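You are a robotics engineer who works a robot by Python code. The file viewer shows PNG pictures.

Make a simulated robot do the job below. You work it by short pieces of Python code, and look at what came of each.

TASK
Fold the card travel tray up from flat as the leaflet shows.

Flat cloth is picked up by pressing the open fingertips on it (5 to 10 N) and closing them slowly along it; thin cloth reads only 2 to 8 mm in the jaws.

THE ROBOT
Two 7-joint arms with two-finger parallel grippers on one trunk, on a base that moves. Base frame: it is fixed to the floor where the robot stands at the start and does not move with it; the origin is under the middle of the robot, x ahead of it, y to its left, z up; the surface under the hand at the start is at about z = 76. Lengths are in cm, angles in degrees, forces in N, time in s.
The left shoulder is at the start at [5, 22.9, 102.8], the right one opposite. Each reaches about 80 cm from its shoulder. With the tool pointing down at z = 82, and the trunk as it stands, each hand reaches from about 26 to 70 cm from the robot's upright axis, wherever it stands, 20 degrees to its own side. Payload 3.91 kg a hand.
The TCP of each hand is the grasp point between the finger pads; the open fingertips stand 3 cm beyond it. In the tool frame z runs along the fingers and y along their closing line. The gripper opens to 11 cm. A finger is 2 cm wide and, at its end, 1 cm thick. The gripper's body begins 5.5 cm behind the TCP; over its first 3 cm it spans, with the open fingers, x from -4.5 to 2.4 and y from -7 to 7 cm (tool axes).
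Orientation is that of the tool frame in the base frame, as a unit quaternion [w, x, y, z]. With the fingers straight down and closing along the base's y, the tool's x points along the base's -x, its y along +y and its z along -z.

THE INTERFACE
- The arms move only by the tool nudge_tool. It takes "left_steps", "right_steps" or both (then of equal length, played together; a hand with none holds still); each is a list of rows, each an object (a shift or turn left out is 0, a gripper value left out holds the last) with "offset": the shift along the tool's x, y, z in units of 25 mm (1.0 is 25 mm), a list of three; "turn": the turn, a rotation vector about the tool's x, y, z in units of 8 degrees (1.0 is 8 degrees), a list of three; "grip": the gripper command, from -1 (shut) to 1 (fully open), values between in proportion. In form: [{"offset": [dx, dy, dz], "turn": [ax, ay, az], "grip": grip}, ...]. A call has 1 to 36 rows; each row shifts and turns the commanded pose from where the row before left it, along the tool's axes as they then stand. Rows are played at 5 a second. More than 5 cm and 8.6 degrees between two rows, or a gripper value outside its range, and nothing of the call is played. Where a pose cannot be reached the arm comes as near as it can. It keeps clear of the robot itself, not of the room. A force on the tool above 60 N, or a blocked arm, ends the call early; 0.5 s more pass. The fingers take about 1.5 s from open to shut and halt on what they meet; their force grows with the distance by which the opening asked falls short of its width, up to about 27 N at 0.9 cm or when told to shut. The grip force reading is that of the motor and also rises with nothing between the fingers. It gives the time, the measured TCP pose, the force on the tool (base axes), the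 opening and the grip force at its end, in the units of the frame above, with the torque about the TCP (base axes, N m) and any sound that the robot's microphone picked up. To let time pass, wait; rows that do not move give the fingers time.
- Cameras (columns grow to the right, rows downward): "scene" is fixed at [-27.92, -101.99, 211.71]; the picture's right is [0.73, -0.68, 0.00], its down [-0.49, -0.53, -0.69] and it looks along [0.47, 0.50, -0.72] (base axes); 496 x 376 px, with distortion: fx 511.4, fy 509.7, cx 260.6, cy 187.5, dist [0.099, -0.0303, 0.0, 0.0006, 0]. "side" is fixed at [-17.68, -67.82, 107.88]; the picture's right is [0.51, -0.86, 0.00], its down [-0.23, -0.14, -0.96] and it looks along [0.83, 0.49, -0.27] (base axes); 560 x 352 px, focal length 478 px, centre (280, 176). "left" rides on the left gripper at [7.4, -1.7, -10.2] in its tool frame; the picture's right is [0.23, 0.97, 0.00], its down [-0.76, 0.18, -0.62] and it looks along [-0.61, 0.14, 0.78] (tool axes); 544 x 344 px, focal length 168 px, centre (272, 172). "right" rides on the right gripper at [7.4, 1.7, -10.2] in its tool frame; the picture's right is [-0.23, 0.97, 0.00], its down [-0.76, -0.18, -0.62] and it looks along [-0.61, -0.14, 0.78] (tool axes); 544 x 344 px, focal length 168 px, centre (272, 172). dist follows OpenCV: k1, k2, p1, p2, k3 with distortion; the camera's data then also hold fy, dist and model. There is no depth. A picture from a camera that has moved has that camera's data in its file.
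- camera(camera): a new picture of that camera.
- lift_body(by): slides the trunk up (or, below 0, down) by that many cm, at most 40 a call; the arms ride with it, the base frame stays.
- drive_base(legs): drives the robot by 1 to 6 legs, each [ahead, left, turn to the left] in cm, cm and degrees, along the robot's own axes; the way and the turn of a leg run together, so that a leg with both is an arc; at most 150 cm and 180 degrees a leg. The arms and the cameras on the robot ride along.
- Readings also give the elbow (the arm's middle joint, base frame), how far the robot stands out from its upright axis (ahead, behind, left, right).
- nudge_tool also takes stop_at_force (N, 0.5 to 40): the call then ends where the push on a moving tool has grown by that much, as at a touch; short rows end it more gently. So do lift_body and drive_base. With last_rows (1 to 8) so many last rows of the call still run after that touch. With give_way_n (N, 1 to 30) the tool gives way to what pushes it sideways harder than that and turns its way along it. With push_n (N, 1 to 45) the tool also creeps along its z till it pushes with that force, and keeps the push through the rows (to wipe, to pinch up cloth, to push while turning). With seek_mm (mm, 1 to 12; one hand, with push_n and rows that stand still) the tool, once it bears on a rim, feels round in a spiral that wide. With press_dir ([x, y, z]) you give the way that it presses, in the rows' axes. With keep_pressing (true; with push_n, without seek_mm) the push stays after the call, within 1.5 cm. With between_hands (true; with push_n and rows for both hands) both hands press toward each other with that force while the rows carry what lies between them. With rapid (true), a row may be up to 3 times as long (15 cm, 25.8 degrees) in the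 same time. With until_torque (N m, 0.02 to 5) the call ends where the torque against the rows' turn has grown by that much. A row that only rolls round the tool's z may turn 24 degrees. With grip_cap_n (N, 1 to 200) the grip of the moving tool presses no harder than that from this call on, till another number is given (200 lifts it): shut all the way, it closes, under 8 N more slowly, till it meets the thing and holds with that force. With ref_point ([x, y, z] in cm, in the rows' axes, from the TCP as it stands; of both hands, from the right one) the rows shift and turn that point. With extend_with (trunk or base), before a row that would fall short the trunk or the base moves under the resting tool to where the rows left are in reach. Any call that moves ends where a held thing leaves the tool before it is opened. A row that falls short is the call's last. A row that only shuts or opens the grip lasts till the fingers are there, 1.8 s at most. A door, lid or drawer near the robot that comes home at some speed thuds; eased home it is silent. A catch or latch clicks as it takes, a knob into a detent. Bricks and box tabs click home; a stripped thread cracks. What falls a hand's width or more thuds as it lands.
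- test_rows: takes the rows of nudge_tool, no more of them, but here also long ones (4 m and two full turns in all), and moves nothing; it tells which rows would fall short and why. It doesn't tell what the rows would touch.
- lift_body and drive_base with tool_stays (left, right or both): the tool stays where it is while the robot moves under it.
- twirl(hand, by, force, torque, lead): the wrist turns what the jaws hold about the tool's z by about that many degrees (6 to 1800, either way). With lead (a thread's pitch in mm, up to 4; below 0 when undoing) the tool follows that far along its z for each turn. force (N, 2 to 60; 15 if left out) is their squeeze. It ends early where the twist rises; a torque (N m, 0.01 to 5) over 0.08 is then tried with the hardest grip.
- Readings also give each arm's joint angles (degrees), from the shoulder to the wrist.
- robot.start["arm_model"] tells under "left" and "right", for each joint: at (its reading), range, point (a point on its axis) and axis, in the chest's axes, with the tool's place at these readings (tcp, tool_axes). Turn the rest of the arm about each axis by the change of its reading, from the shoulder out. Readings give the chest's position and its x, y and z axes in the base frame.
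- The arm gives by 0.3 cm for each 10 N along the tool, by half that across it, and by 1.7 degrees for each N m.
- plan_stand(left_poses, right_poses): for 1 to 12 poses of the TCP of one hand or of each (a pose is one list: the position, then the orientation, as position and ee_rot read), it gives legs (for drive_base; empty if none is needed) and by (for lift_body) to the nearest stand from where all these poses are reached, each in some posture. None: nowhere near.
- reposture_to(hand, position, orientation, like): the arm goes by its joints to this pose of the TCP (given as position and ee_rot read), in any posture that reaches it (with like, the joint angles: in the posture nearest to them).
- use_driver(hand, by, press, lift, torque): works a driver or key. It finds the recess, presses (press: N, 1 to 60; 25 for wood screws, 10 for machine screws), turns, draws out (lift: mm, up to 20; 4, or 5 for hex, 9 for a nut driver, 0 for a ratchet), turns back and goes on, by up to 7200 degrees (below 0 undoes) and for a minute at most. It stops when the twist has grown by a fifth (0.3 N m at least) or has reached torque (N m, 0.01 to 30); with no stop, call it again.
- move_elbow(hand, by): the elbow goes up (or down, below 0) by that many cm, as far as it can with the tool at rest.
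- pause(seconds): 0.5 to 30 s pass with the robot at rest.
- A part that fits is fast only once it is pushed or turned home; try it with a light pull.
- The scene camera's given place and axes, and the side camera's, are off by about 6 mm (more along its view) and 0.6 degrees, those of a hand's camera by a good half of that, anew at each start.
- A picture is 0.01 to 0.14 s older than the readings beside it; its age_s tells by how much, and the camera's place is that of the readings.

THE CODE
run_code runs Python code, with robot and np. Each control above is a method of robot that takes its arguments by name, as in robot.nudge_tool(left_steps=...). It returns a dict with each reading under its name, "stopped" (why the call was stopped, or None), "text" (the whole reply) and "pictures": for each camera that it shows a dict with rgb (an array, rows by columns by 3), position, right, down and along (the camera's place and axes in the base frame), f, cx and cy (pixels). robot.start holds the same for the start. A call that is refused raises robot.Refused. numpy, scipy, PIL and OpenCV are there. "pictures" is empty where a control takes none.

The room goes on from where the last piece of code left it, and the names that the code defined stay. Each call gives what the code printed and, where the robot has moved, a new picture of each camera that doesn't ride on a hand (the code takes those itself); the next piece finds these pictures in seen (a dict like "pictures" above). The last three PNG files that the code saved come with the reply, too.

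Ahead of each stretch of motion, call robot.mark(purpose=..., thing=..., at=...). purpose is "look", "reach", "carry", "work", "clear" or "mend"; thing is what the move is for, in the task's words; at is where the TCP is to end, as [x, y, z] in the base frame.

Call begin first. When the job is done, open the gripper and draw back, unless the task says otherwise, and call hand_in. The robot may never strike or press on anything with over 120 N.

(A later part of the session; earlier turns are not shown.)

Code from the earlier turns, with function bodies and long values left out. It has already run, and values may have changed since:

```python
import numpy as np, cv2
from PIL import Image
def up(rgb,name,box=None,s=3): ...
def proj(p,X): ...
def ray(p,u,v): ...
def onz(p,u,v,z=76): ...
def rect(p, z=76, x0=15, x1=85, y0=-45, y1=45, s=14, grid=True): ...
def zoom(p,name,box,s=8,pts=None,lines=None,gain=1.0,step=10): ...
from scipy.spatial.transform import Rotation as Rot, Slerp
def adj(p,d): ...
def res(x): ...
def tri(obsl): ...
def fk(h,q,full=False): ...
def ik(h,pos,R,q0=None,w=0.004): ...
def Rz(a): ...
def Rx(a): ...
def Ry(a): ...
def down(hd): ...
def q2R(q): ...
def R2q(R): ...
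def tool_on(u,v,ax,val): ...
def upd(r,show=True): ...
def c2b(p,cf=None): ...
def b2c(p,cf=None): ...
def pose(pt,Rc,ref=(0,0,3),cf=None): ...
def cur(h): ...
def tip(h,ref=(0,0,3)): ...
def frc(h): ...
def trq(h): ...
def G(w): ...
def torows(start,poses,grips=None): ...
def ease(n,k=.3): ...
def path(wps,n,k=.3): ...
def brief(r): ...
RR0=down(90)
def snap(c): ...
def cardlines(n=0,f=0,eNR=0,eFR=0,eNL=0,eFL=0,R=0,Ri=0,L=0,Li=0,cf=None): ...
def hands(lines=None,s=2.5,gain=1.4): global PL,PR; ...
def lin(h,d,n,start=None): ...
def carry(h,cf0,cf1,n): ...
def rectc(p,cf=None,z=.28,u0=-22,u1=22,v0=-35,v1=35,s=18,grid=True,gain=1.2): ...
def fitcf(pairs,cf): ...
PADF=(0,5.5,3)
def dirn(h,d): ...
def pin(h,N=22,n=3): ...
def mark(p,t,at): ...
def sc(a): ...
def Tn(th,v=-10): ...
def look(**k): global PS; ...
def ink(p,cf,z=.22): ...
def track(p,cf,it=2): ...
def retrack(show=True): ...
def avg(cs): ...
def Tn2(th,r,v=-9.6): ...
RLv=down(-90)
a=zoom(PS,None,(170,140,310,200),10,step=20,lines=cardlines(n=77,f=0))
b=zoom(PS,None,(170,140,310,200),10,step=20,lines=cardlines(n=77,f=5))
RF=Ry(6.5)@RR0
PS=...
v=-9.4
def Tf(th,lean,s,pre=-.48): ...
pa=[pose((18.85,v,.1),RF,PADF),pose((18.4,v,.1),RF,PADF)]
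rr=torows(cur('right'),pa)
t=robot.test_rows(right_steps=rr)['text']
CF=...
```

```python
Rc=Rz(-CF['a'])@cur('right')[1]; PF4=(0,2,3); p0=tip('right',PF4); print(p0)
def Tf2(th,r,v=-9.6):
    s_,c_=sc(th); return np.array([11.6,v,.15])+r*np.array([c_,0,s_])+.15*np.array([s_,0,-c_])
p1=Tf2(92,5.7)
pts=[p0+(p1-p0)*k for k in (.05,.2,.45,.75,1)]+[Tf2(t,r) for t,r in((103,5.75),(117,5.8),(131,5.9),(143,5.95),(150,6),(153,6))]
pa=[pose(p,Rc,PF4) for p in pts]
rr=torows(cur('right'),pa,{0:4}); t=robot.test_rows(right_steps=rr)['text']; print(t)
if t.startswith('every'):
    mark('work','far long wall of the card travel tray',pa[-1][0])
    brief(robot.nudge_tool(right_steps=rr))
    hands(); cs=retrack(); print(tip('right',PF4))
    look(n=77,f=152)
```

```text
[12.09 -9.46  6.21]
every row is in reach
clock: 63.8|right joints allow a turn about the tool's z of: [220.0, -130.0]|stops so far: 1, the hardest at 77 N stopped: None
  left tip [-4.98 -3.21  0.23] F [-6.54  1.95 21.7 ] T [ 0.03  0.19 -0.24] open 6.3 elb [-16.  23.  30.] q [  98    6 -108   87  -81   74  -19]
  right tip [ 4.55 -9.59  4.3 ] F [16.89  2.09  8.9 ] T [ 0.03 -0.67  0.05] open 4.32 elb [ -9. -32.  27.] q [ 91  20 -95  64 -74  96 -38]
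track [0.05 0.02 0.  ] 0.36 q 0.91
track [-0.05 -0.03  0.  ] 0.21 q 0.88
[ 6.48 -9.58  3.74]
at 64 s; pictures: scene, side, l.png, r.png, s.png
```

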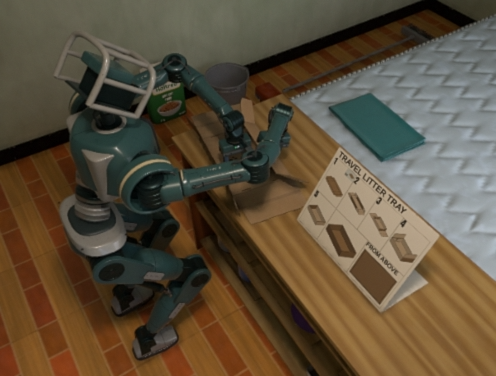

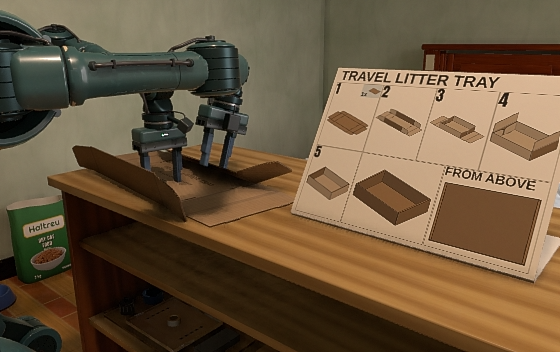

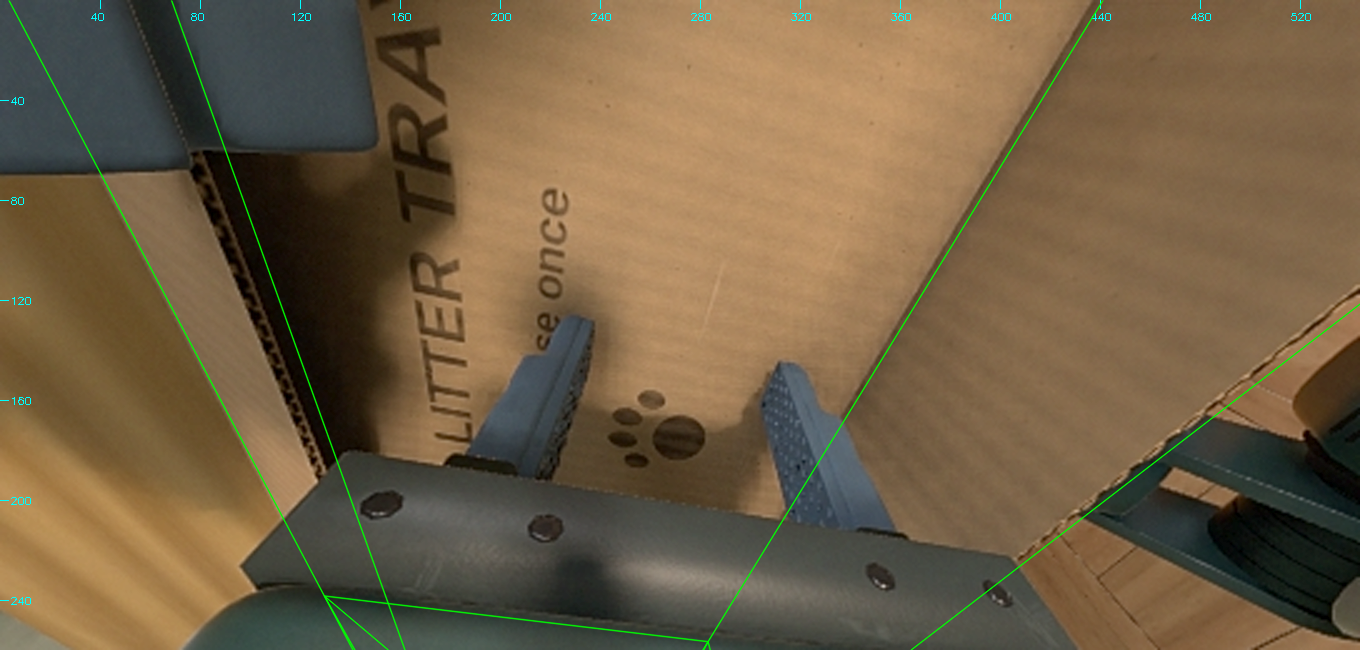

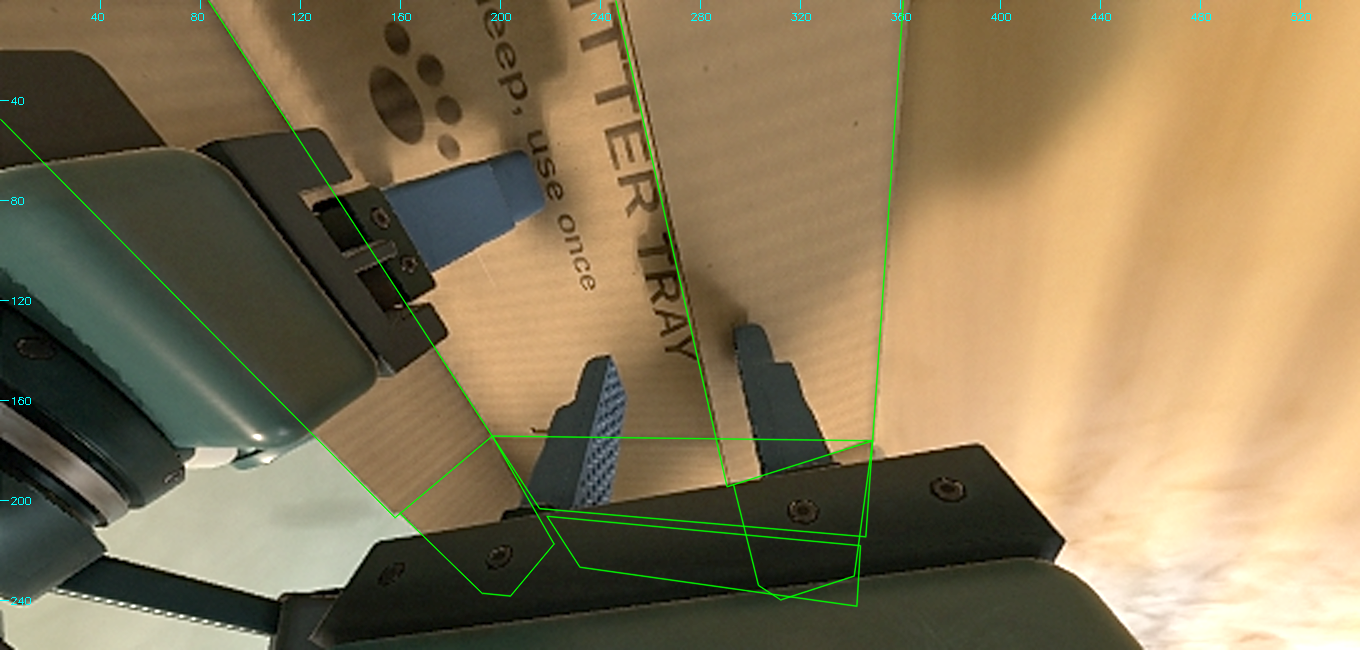

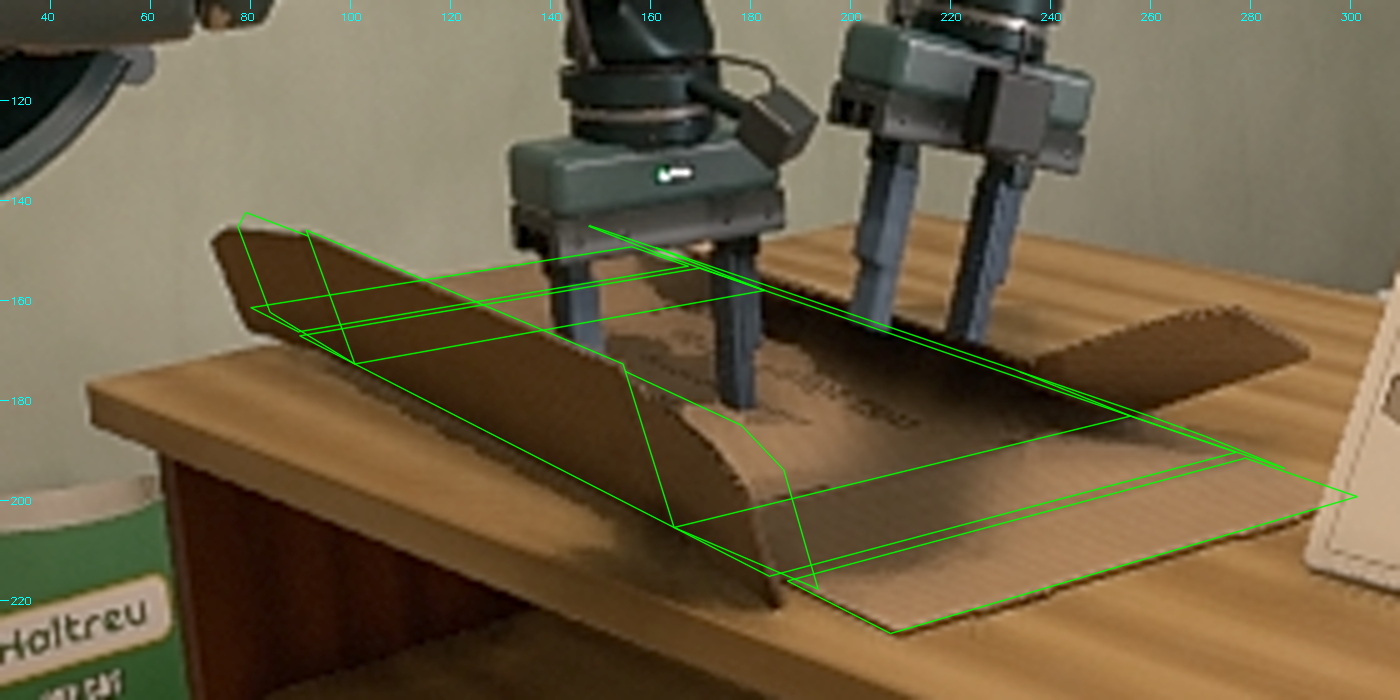

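```python
CF=avg(cs)
start=pa[-1]  # last commanded (nominal) pose
pts=[Tf2(t,r)+[.3*k,0,0] for t,r,k in((146,6,.2),(133,5.95,.4),(117,5.9,.6),(101,5.9,.8),(86,6,1),(74,6.3,1))]
pb=[pose(p,Rc,PF4) for p in pts]
mark('clear','far long wall of the card travel tray',pb[-1][0])
brief(robot.nudge_tool(right_steps=torows(start,pb)))
def post(su,sv,al,z=4.2,r=7.5):
    s_,c_=sc(al); return np.array([su*(12.5-r*s_),sv*(16.45+r*c_),z])
t0=tip('right')
pr_=path([cur('right'),pose(t0+[.6,-1,2.2],Ry(15)@RR0),pose((15.3,-19.5,8.6),Ry(3)@RR0),pose(post(1,-1,-32,6.5),RR0),pose(post(1,-1,-30),RR0)],11)
t0=tip('left')
pl=path([pose(t0+[0,0,-.8],RLv),pose(t0+[.3,.8,1.1],RLv),pose((-.3,9,1.4),RLv),pose((0,10,.45),RLv)],11)
rl=torows(pose(t0+[.15,0,-.8],RLv),pl); rr=torows(cur('right'),pr_,{3:0.1})
t=robot.test_rows(left_steps=rl,right_steps=rr)['text']; print(t)
if t.startswith('every'):
    mark('reach','far right ear of the card travel tray',pr_[-1][0])
    brief(robot.nudge_tool(left_steps=rl,right_steps=rr))
    mark('work','floor of the card travel tray (hold down)',pl[-1][0])
    pin('left',16,3)
    hands(); cs=retrack(); CF=cs[0]; look(n=77,f=77)
```

```text
clock: 65.9|right joints allow a turn about the tool's z of: [240.0, -100.0]|stops so far: 1, the hardest at 77 N stopped: None
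  left tip [-5.   -3.18  0.23] F [-5.2  2.1 21.2] T [ 0.02  0.19 -0.23] open 6.3 elb [-16.  23.  30.] q [  98    6 -108   87  -81   74  -19]
  right tip [11.18 -9.62  6.65] F [ 0.44 -0.38  0.  ] T [0.01 0.01 0.  ] open 4.07 elb [-10. -19.  27.] q [ 91  -4 -97  11 -76 107 -67]
every row is in reach
clock: 69.3|left joints allow a turn about the tool's z of: [130.0, -210.0]|right joints allow a turn about the tool's z of: [230.0, -110.0]|stops so far: 1, the hardest at 77 N stopped: None
  left tip [-0.19 10.01  0.34] F [-0.45 -0.88  0.4 ] T [-0.02  0.02  0.  ] open 6.31 elb [-19.  32.  30.] q [  98   23 -109   86  -82   75  -36]
  right tip [ 16.45 -22.74   4.09] F [-1.04 -0.02 -0.1 ] T [ 0.02 -0.02  0.04] open 0.0 elb [-10. -36.  28.] q [  94   28 -101   51  -82   86  -59]
clock: 70.0|left joints allow a turn about the tool's z of: [130.0, -210.0]|stops so far: 1, the hardest at 77 N stopped: None
  left tip [-0.16 10.01  0.3 ] F [-3.59  2.31 18.2 ] T [ 0.03  0.13 -0.03] open 6.33 elb [-19.  32.  30.] q [  97   22 -109   86  -82   75  -36]
  right tip [ 16.4  -22.75   4.09] F [ 0.03 -0.73 -0.8 ] T [0.02 0.01 0.03] open 0.0 elb [-11. -36.  28.] q [  94   28 -101   51  -82   85  -60]
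track [0.19 0.06 0.  ] -0.48 q 0.99
track [0.03 0.   0.  ] -0.03 q 0.89
at 70 s; pictures: scene, side, l.png, r.png, s.png
```

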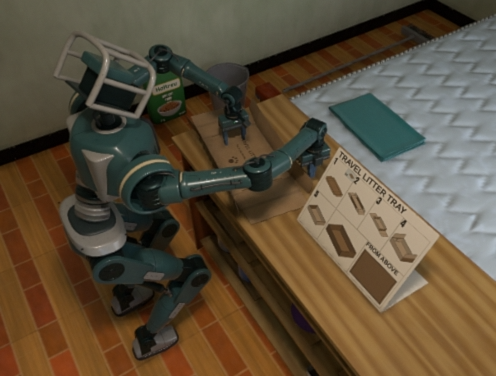

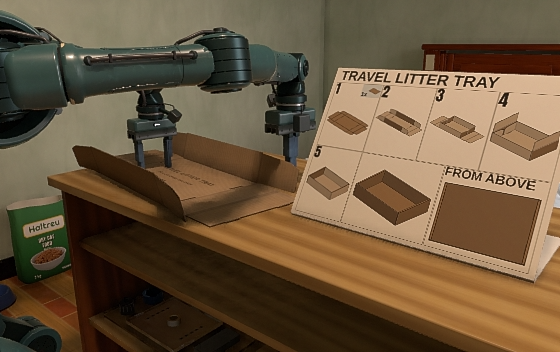

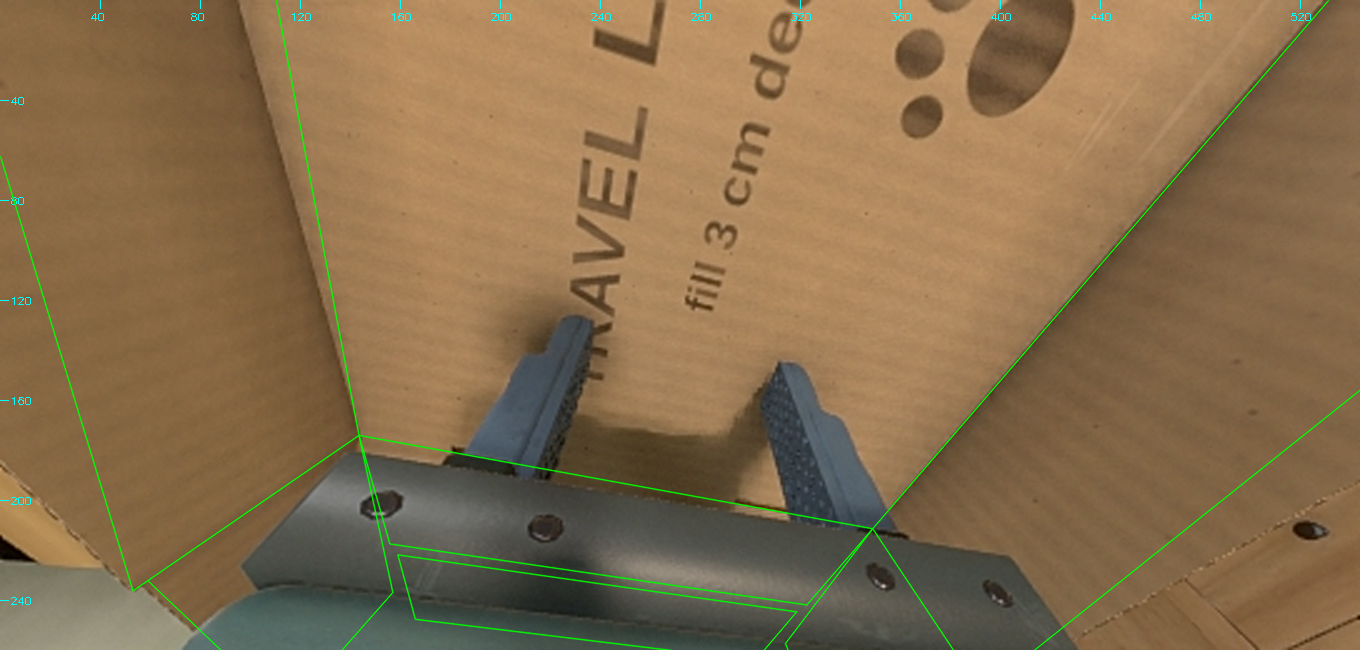

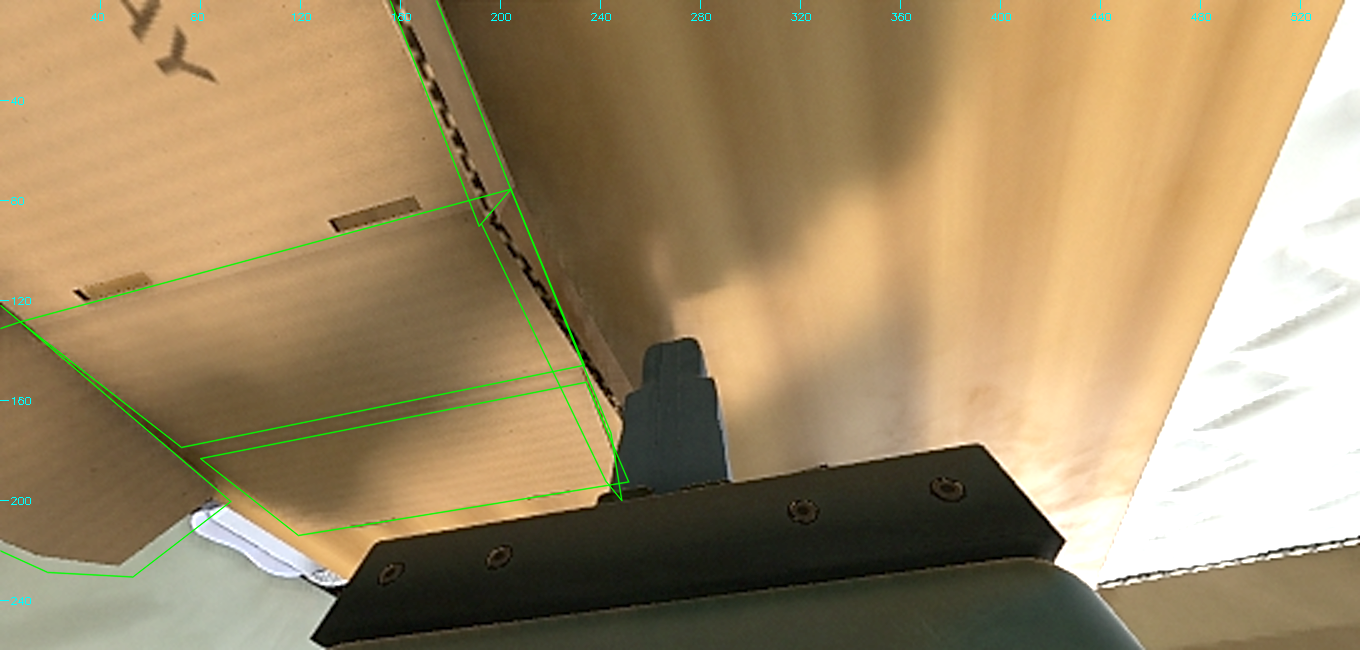

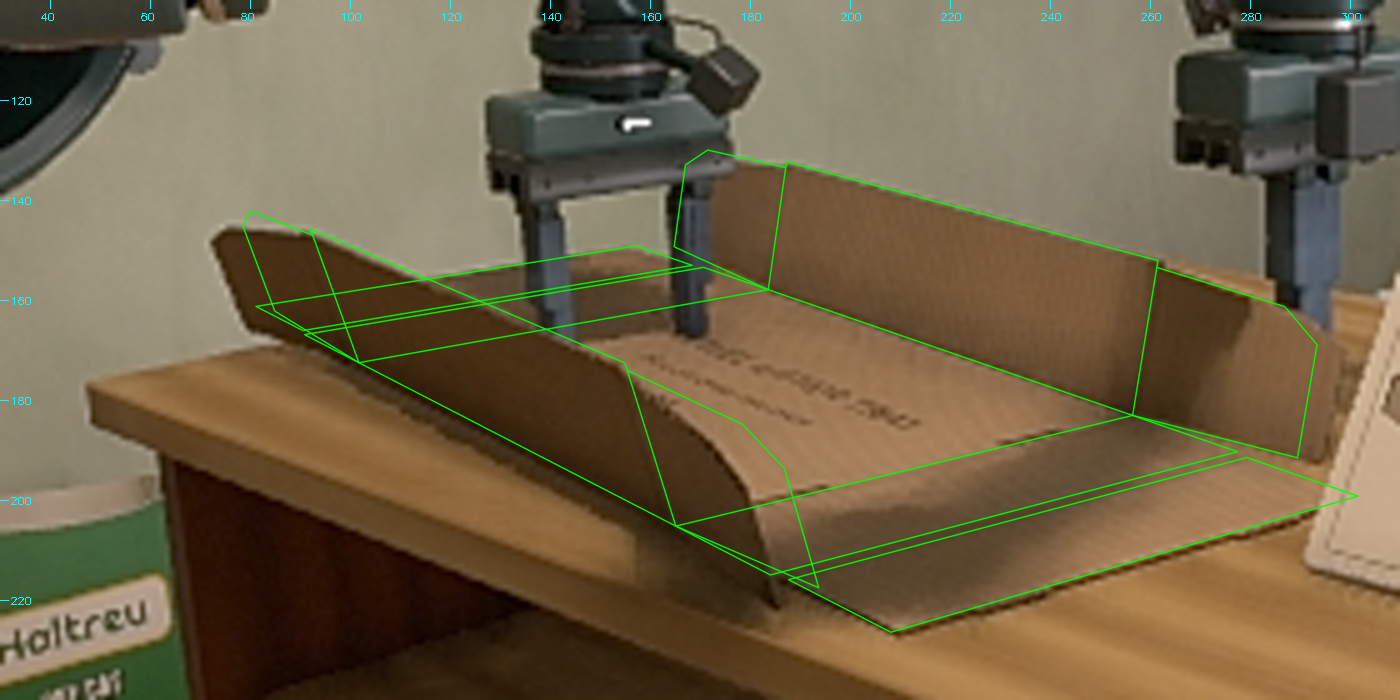

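```python
CF=cs[1]
als=-30+170*ease(12,.25)
pa=[pose(post(1,-1,a),RR0) for a in als]
rr=torows(cur('right'),pa); t=robot.test_rows(right_steps=rr)['text']; print(t)
if t.startswith('every'):
    mark('work','far right ear of the card travel tray',pa[-1][0])
    brief(robot.nudge_tool(right_steps=rr))
    look(n=77,f=77,eFR=152,eNR=-8,eNL=-8,eFL=-8)
```

```text
every row is in reach
clock: 72.9|right joints allow a turn about the tool's z of: [220.0, -140.0]|stops so far: 1, the hardest at 77 N stopped: None
  left tip [-0.19 10.    0.3 ] F [-3.71  2.69 16.4 ] T [ 0.05  0.09 -0.02] open 6.33 elb [-19.  32.  30.] q [  97   22 -109   86  -82   75  -36]
  right tip [  7.52 -10.72   4.39] F [ 0.18 -1.2   1.6 ] T [ 0.01 -0.04 -0.02] open 0.0 elb [-10. -35.  30.] q [  96   25 -100   75  -83   84  -32]
at 73 s; pictures: scene, side, l.png, r.png, s.png
```

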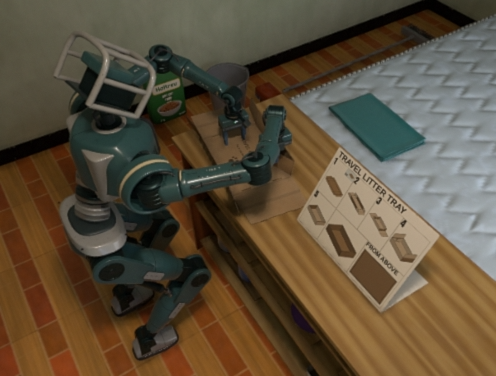

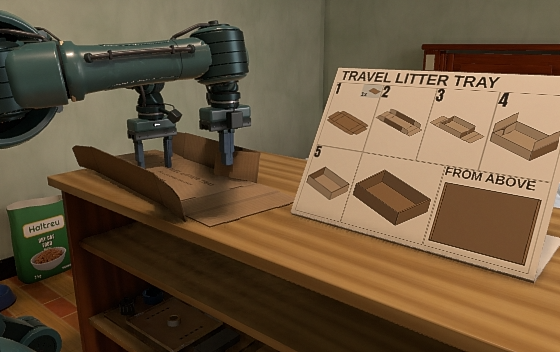

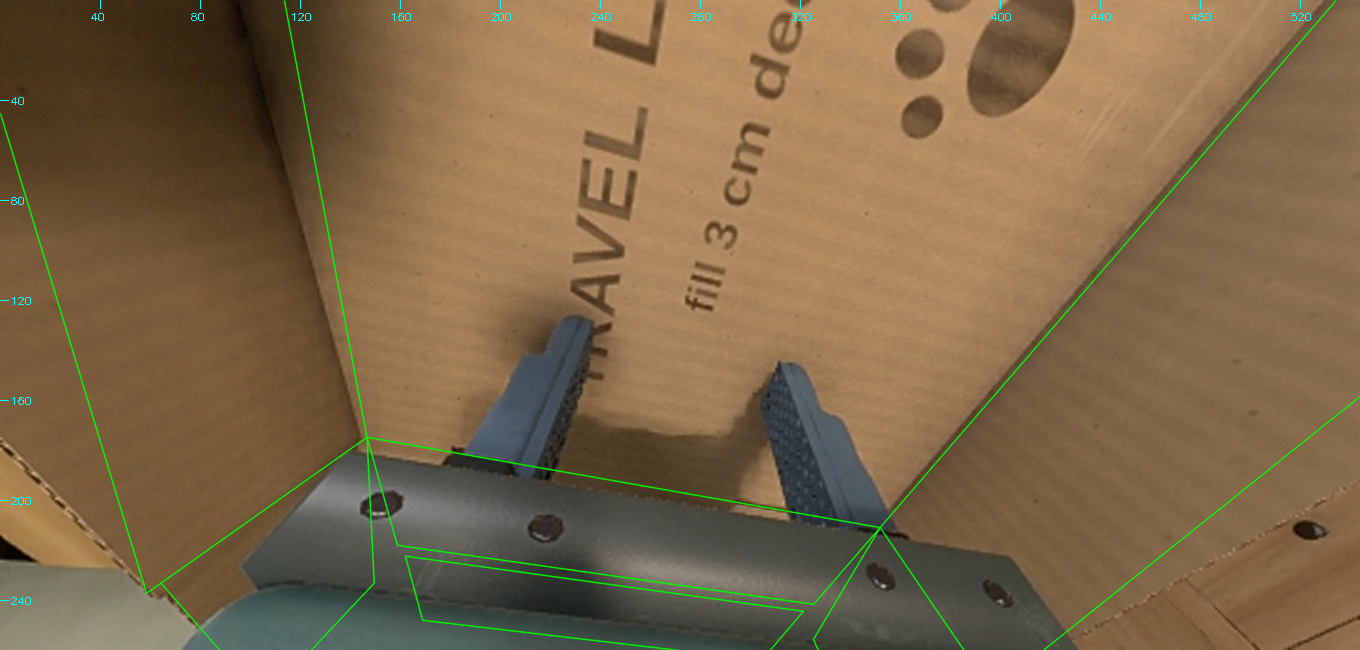

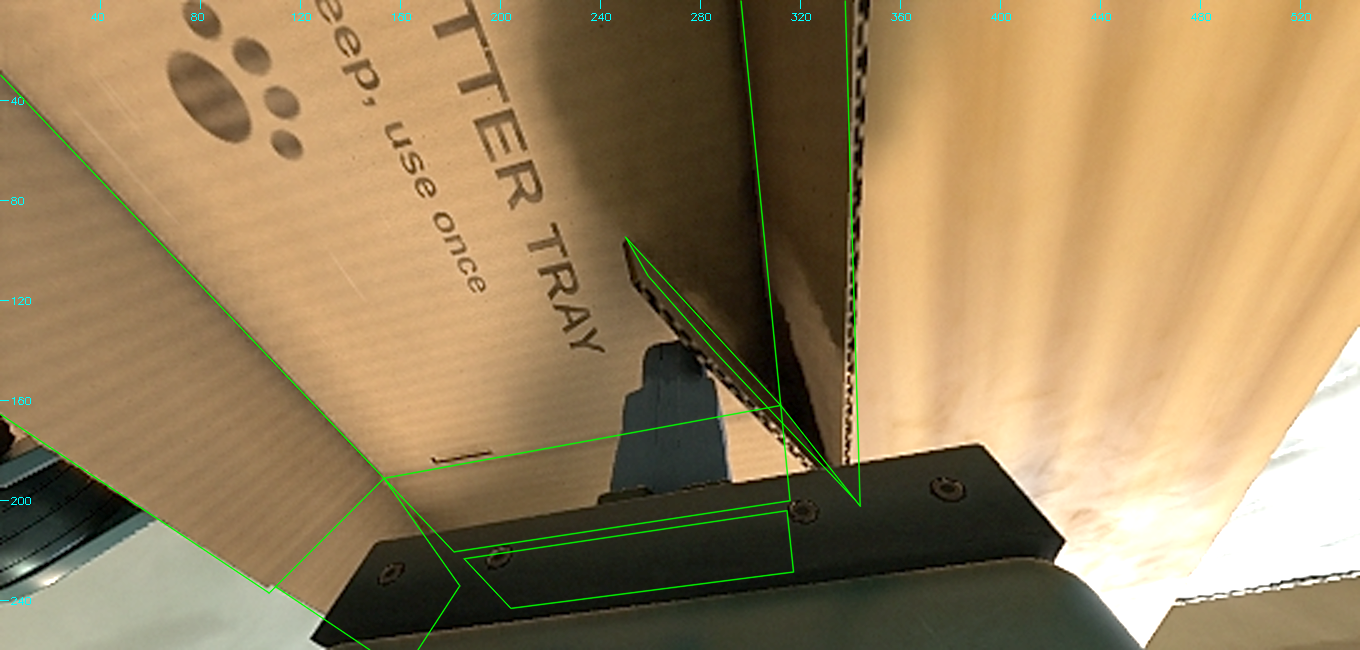

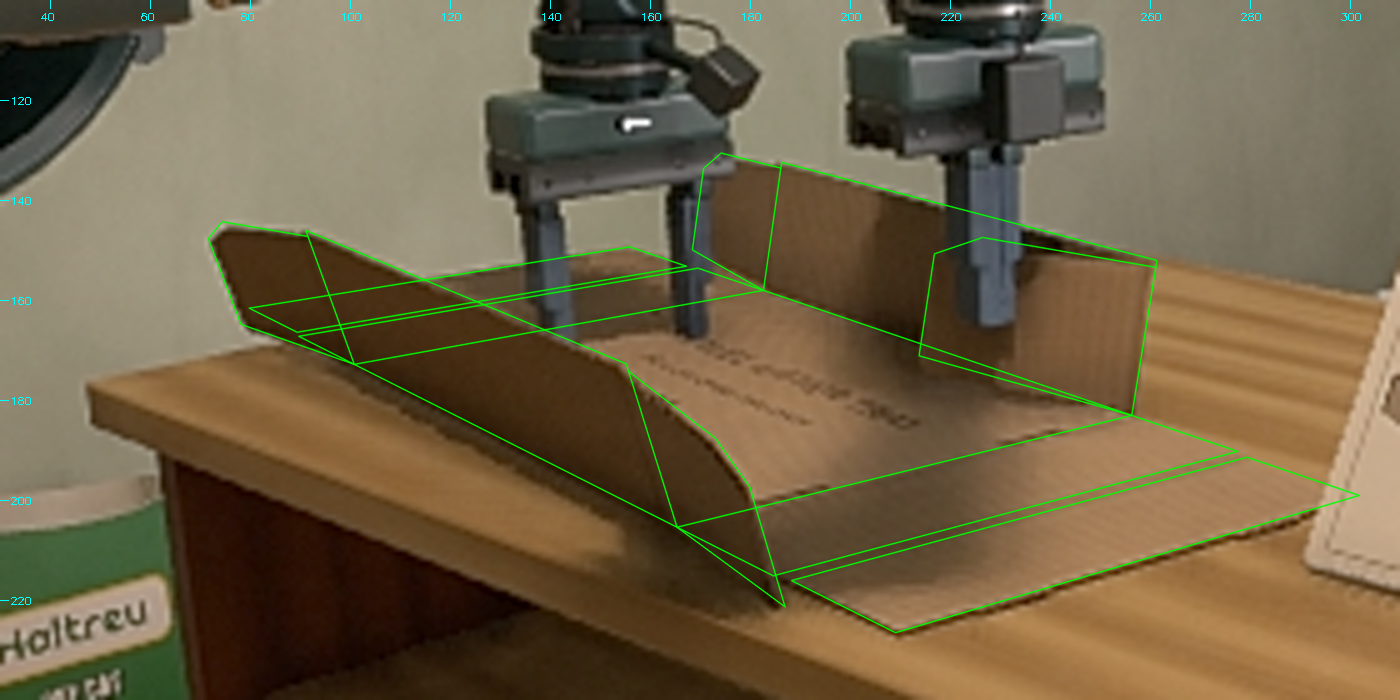

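```python
pa=[pose(post(1,-1,a),RR0) for a in (146,149,145,133,116,98,80,64)]
pb=path([pa[-1],pose((-1,-22,7),RR0),pose((-11,-22.8,8.7),RR0),pose((-15.6,-23,8.2),RR0),pose(post(-1,-1,-32,6.5),RR0),pose(post(-1,-1,-31),RR0)],10,.15)
rr=torows(cur('right'),pa+pb); t=robot.test_rows(right_steps=rr)['text']; print(t)
if t.startswith('every'):
    mark('reach','near right ear of the card travel tray',pb[-1][0])
    brief(robot.nudge_tool(right_steps=rr))
    look(n=77,f=77,eFR=82,eNR=-8,eNL=-8,eFL=-8)
```

```text
every row is in reach
clock: 77.6|right joints allow a turn about the tool's z of: [170.0, -160.0]|stops so far: 1, the hardest at 77 N stopped: None
  left tip [-0.19 10.    0.3 ] F [-3.18  2.02 16.  ] T [0.05 0.17 0.  ] open 6.33 elb [-19.  32.  30.] q [  98   22 -109   86  -82   75  -36]
  right tip [-15.99 -22.86   4.02] F [0.32 0.63 0.7 ] T [ 0.01 -0.03  0.  ] open 0.0 elb [-22. -52.  29.] q [ 102   64 -104  140  -89   84   -7]
at 78 s; pictures: scene, side, l.png, r.png, s.png
```

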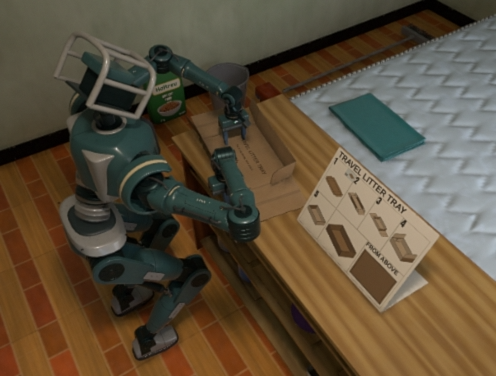

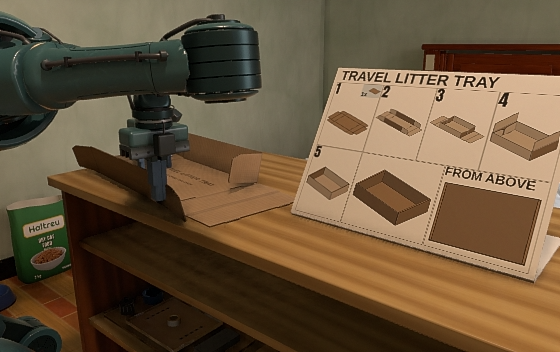

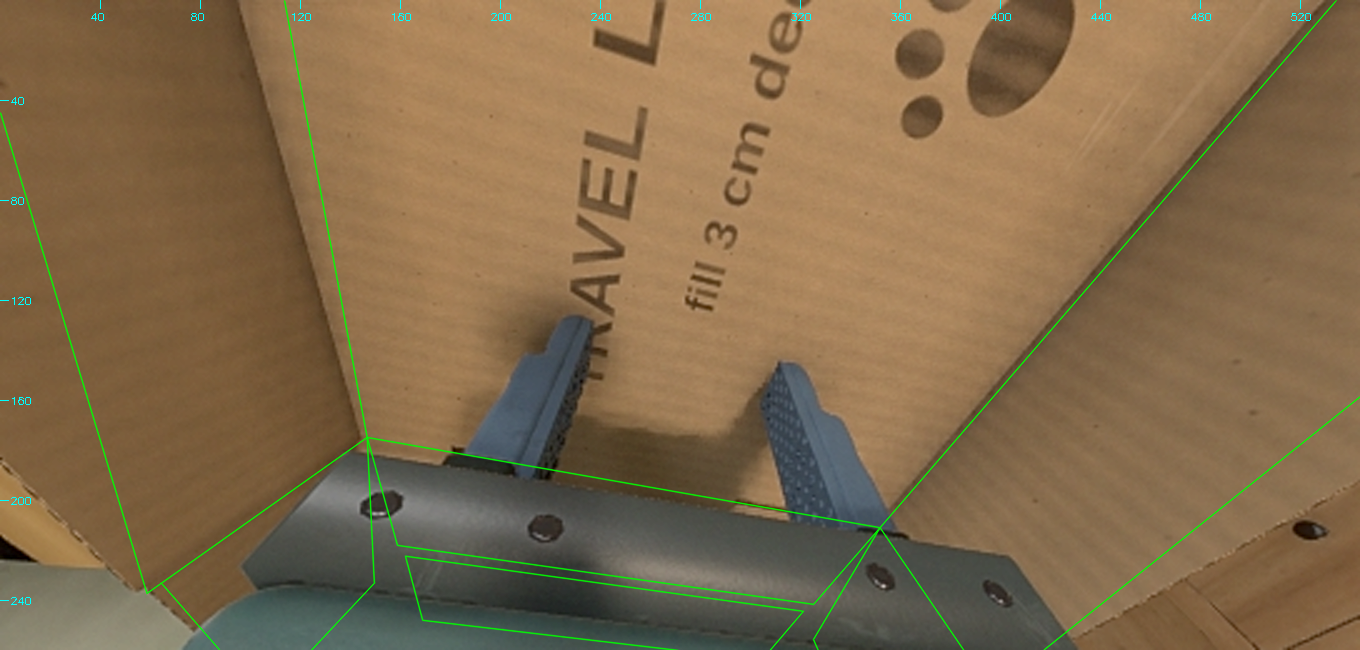

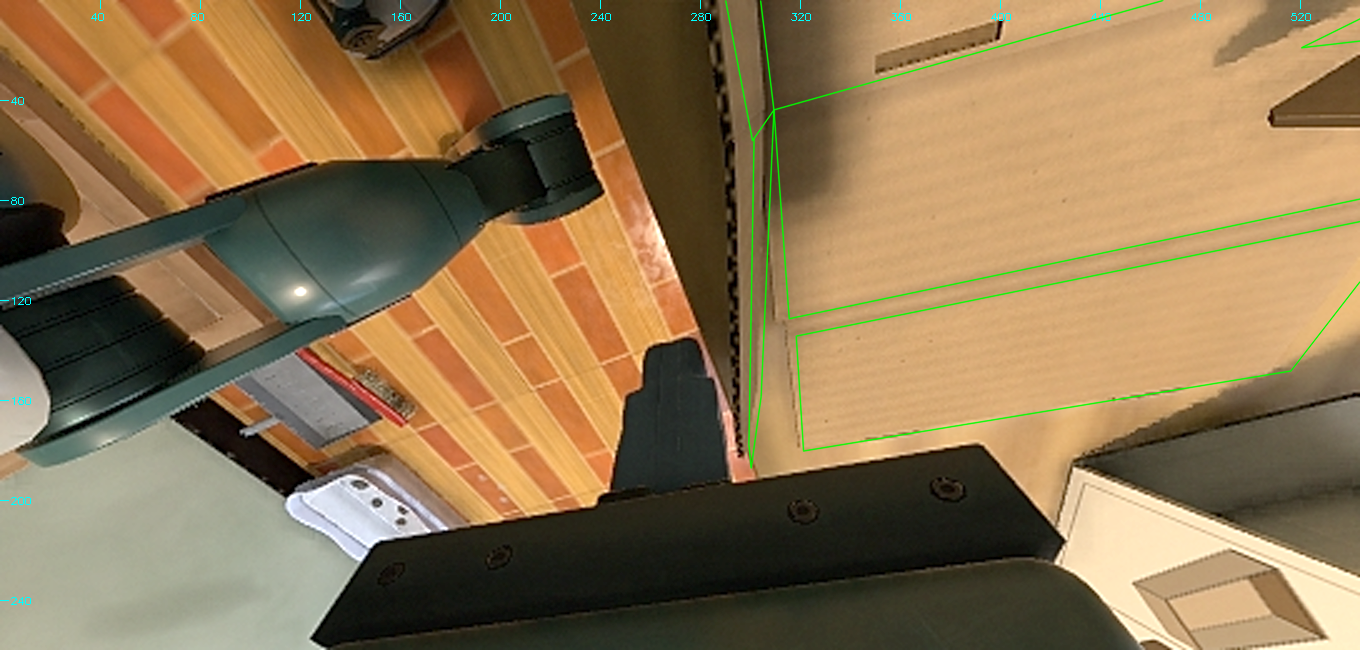

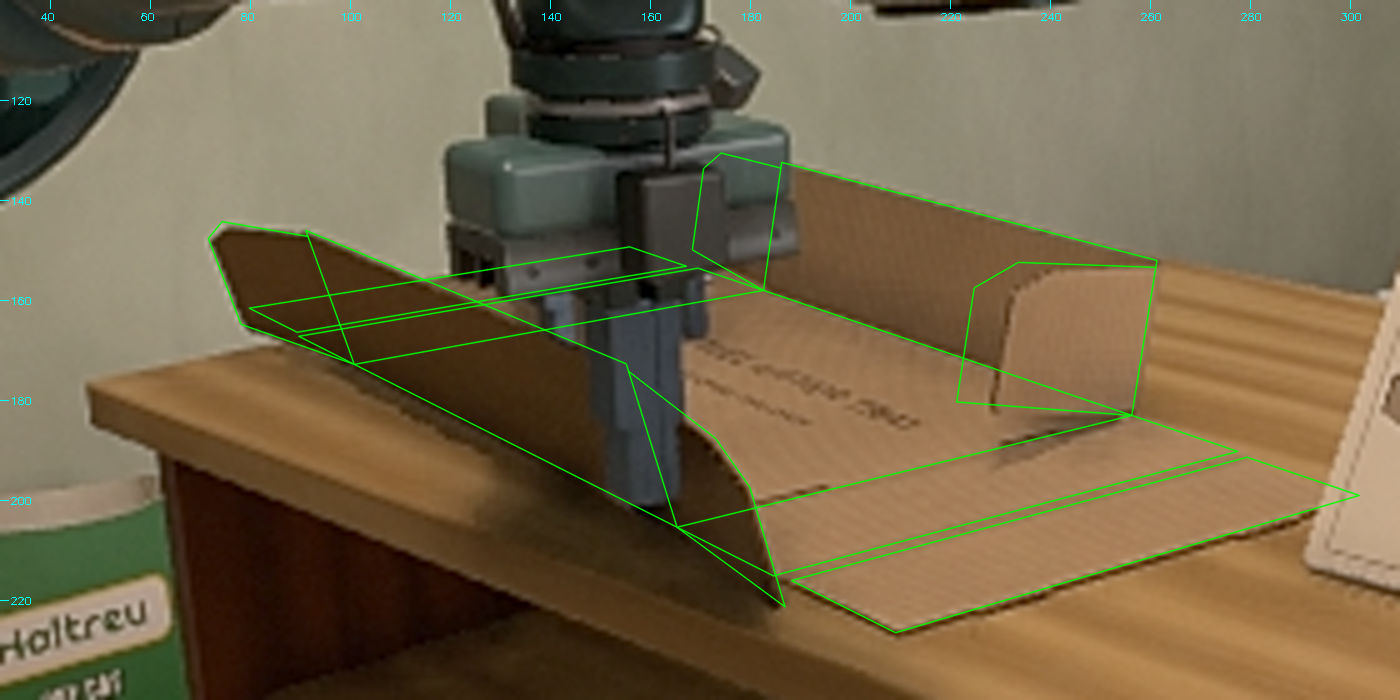

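```python
for e in (62,66,70,74,78):
    L=cardlines(n=77,f=77,eFR=e); print(e,b2c(L[5][1]),(proj(PS,L[5][1])-[30,100])*5,proj(PR,L[5][1])*2.5)
print(b2c(tri([(PS,(30+993/5,100+412/5)),(PR,(1270/2.5,120/2.5))])))
Image.fromarray(rectc(PR,u0=-16,u1=16,v0=-38,v1=-10,s=34)).save('a.png')
```

```text
62 [  2.09 -21.68   3.1 ] [1030.57  420.91] [1254.92  195.55]
66 [  1.76 -20.99   3.18] [1014.04  417.09] [1258.9  172.7]
70 [  1.48 -20.26   3.24] [998.26 413.21] [1265.24  146.76]
74 [  1.24 -19.52   3.3 ] [983.3  409.31] [1274.17  117.44]
78 [  1.06 -18.77   3.34] [969.25 405.39] [1286.02   84.4 ]
[  1.55 -19.67   3.06]
at 78 s; pictures: a.png
```

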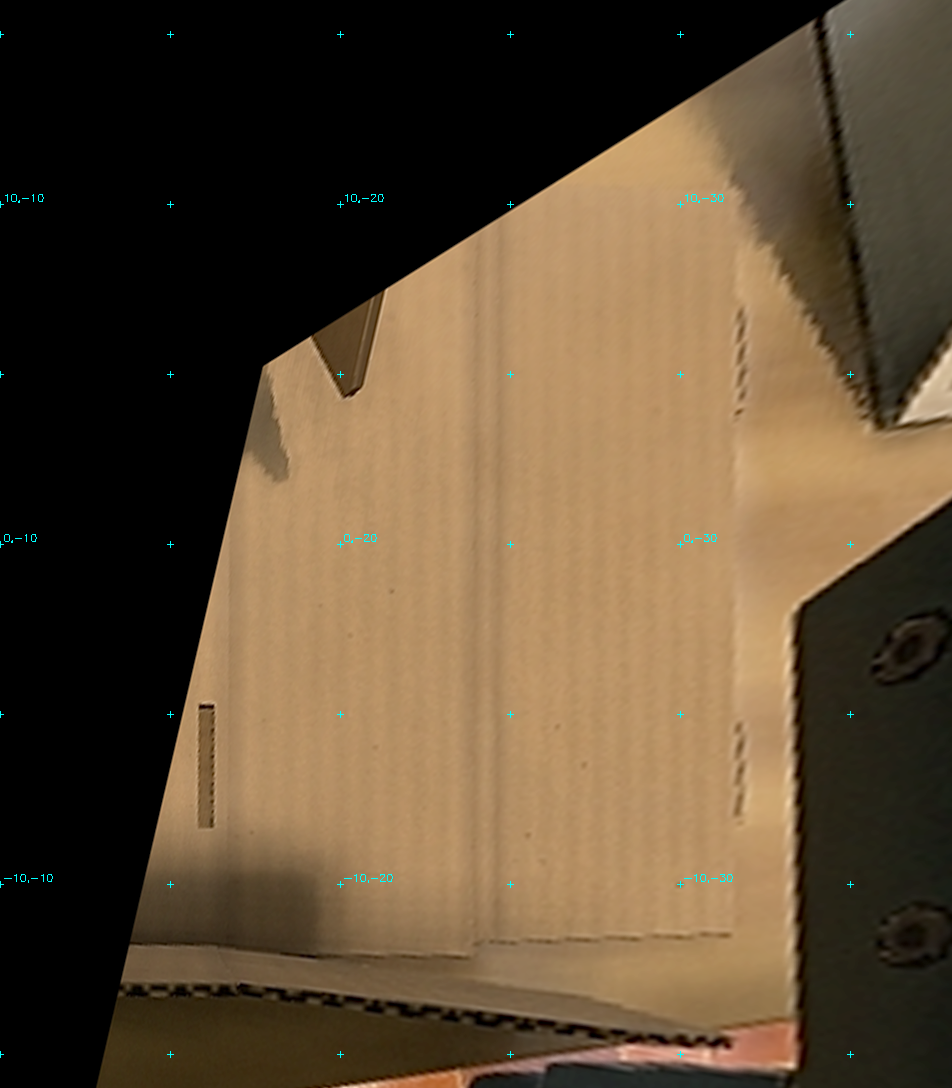

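```python
CF=avg(cs)
als=list(-31+181*ease(13,.25))+[146,134,117,99,81,66]
pa=[pose(post(-1,-1,a)+[-.2,0,0],RR0) for a in als]
pb=path([pa[-1],pose((-5.3,-20.6,7.5),RR0),pose((-4,-18.5,9.8),RR0),pose((-2,-14.5,9.3),RR0),pose((-.2,-11.3,4),RR0),pose((0,-11,.45),RR0)],10,.2)
rr=torows(cur('right'),pa+pb,{len(pa)+3:6.3}); t=robot.test_rows(right_steps=rr)['text']; print(t)
if t.startswith('every'):
    mark('work','near right ear of the card travel tray',pa[12][0])
    brief(robot.nudge_tool(right_steps=rr[:13]))
    mark('reach','floor of the card travel tray (hold down)',pb[-1][0])
    brief(robot.nudge_tool(right_steps=rr[13:]))
    mark('work','floor of the card travel tray (hold down)',pb[-1][0])
    pin('right',16,3)
    hands(); cs=retrack(); CF=avg(cs)
    look(n=77,f=77,eFR=73,eNR=73,eNL=-8,eFL=-8)
```

```text
every row is in reach
clock: 80.6|right joints allow a turn about the tool's z of: [170.0, -170.0]|stops so far: 1, the hardest at 77 N stopped: None
  left tip [-0.31  9.96  0.3 ] F [-3.12  2.45 17.1 ] T [ 0.06  0.17 -0.03] open 6.33 elb [-19.  32.  30.] q [  97   22 -109   86  -82   75  -36]
  right tip [ -9.21 -10.09   4.29] F [ 0.82 -0.89  0.2 ] T [ 0.03 -0.03 -0.02] open 0.0 elb [-11. -40.  30.] q [  99   34 -101  116  -86   82   -1]
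clock: 84.2|right joints allow a turn about the tool's z of: [190.0, -150.0]|stops so far: 1, the hardest at 77 N stopped: None
  left tip [-0.31  9.95  0.3 ] F [-2.49  2.45 15.  ] T [ 0.03  0.15 -0.03] open 6.33 elb [-20.  32.  30.] q [  98   22 -109   86  -82   75  -36]
  right tip [ -0.13 -11.15   0.6 ] F [0.22 0.6  0.7 ] T [-0.03 -0.04  0.02] open 6.37 elb [-11. -39.  28.] q [  94   32 -103   96  -88   79  -18]
clock: 85.0|right joints allow a turn about the tool's z of: [190.0, -150.0]|stops so far: 1, the hardest at 77 N stopped: None
  left tip [-0.31  9.96  0.3 ] F [-0.43  2.59 16.6 ] T [ 0.03  0.26 -0.03] open 6.33 elb [-19.  32.  30.] q [  98   22 -109   86  -82   75  -36]
  right tip [ -0.07 -11.19   0.39] F [-0.36 -2.75 16.4 ] T [-0.12  0.28  0.06] open 6.3 elb [-11. -39.  28.] q [  93   32 -103   96  -88   79  -18]
track [0.1  0.03 0.  ] -0.26 q 0.99
track [-0.22  0.08  0.  ] 0.11 q 0.95
at 85 s; pictures: scene, side, l.png, r.png, s.png
```

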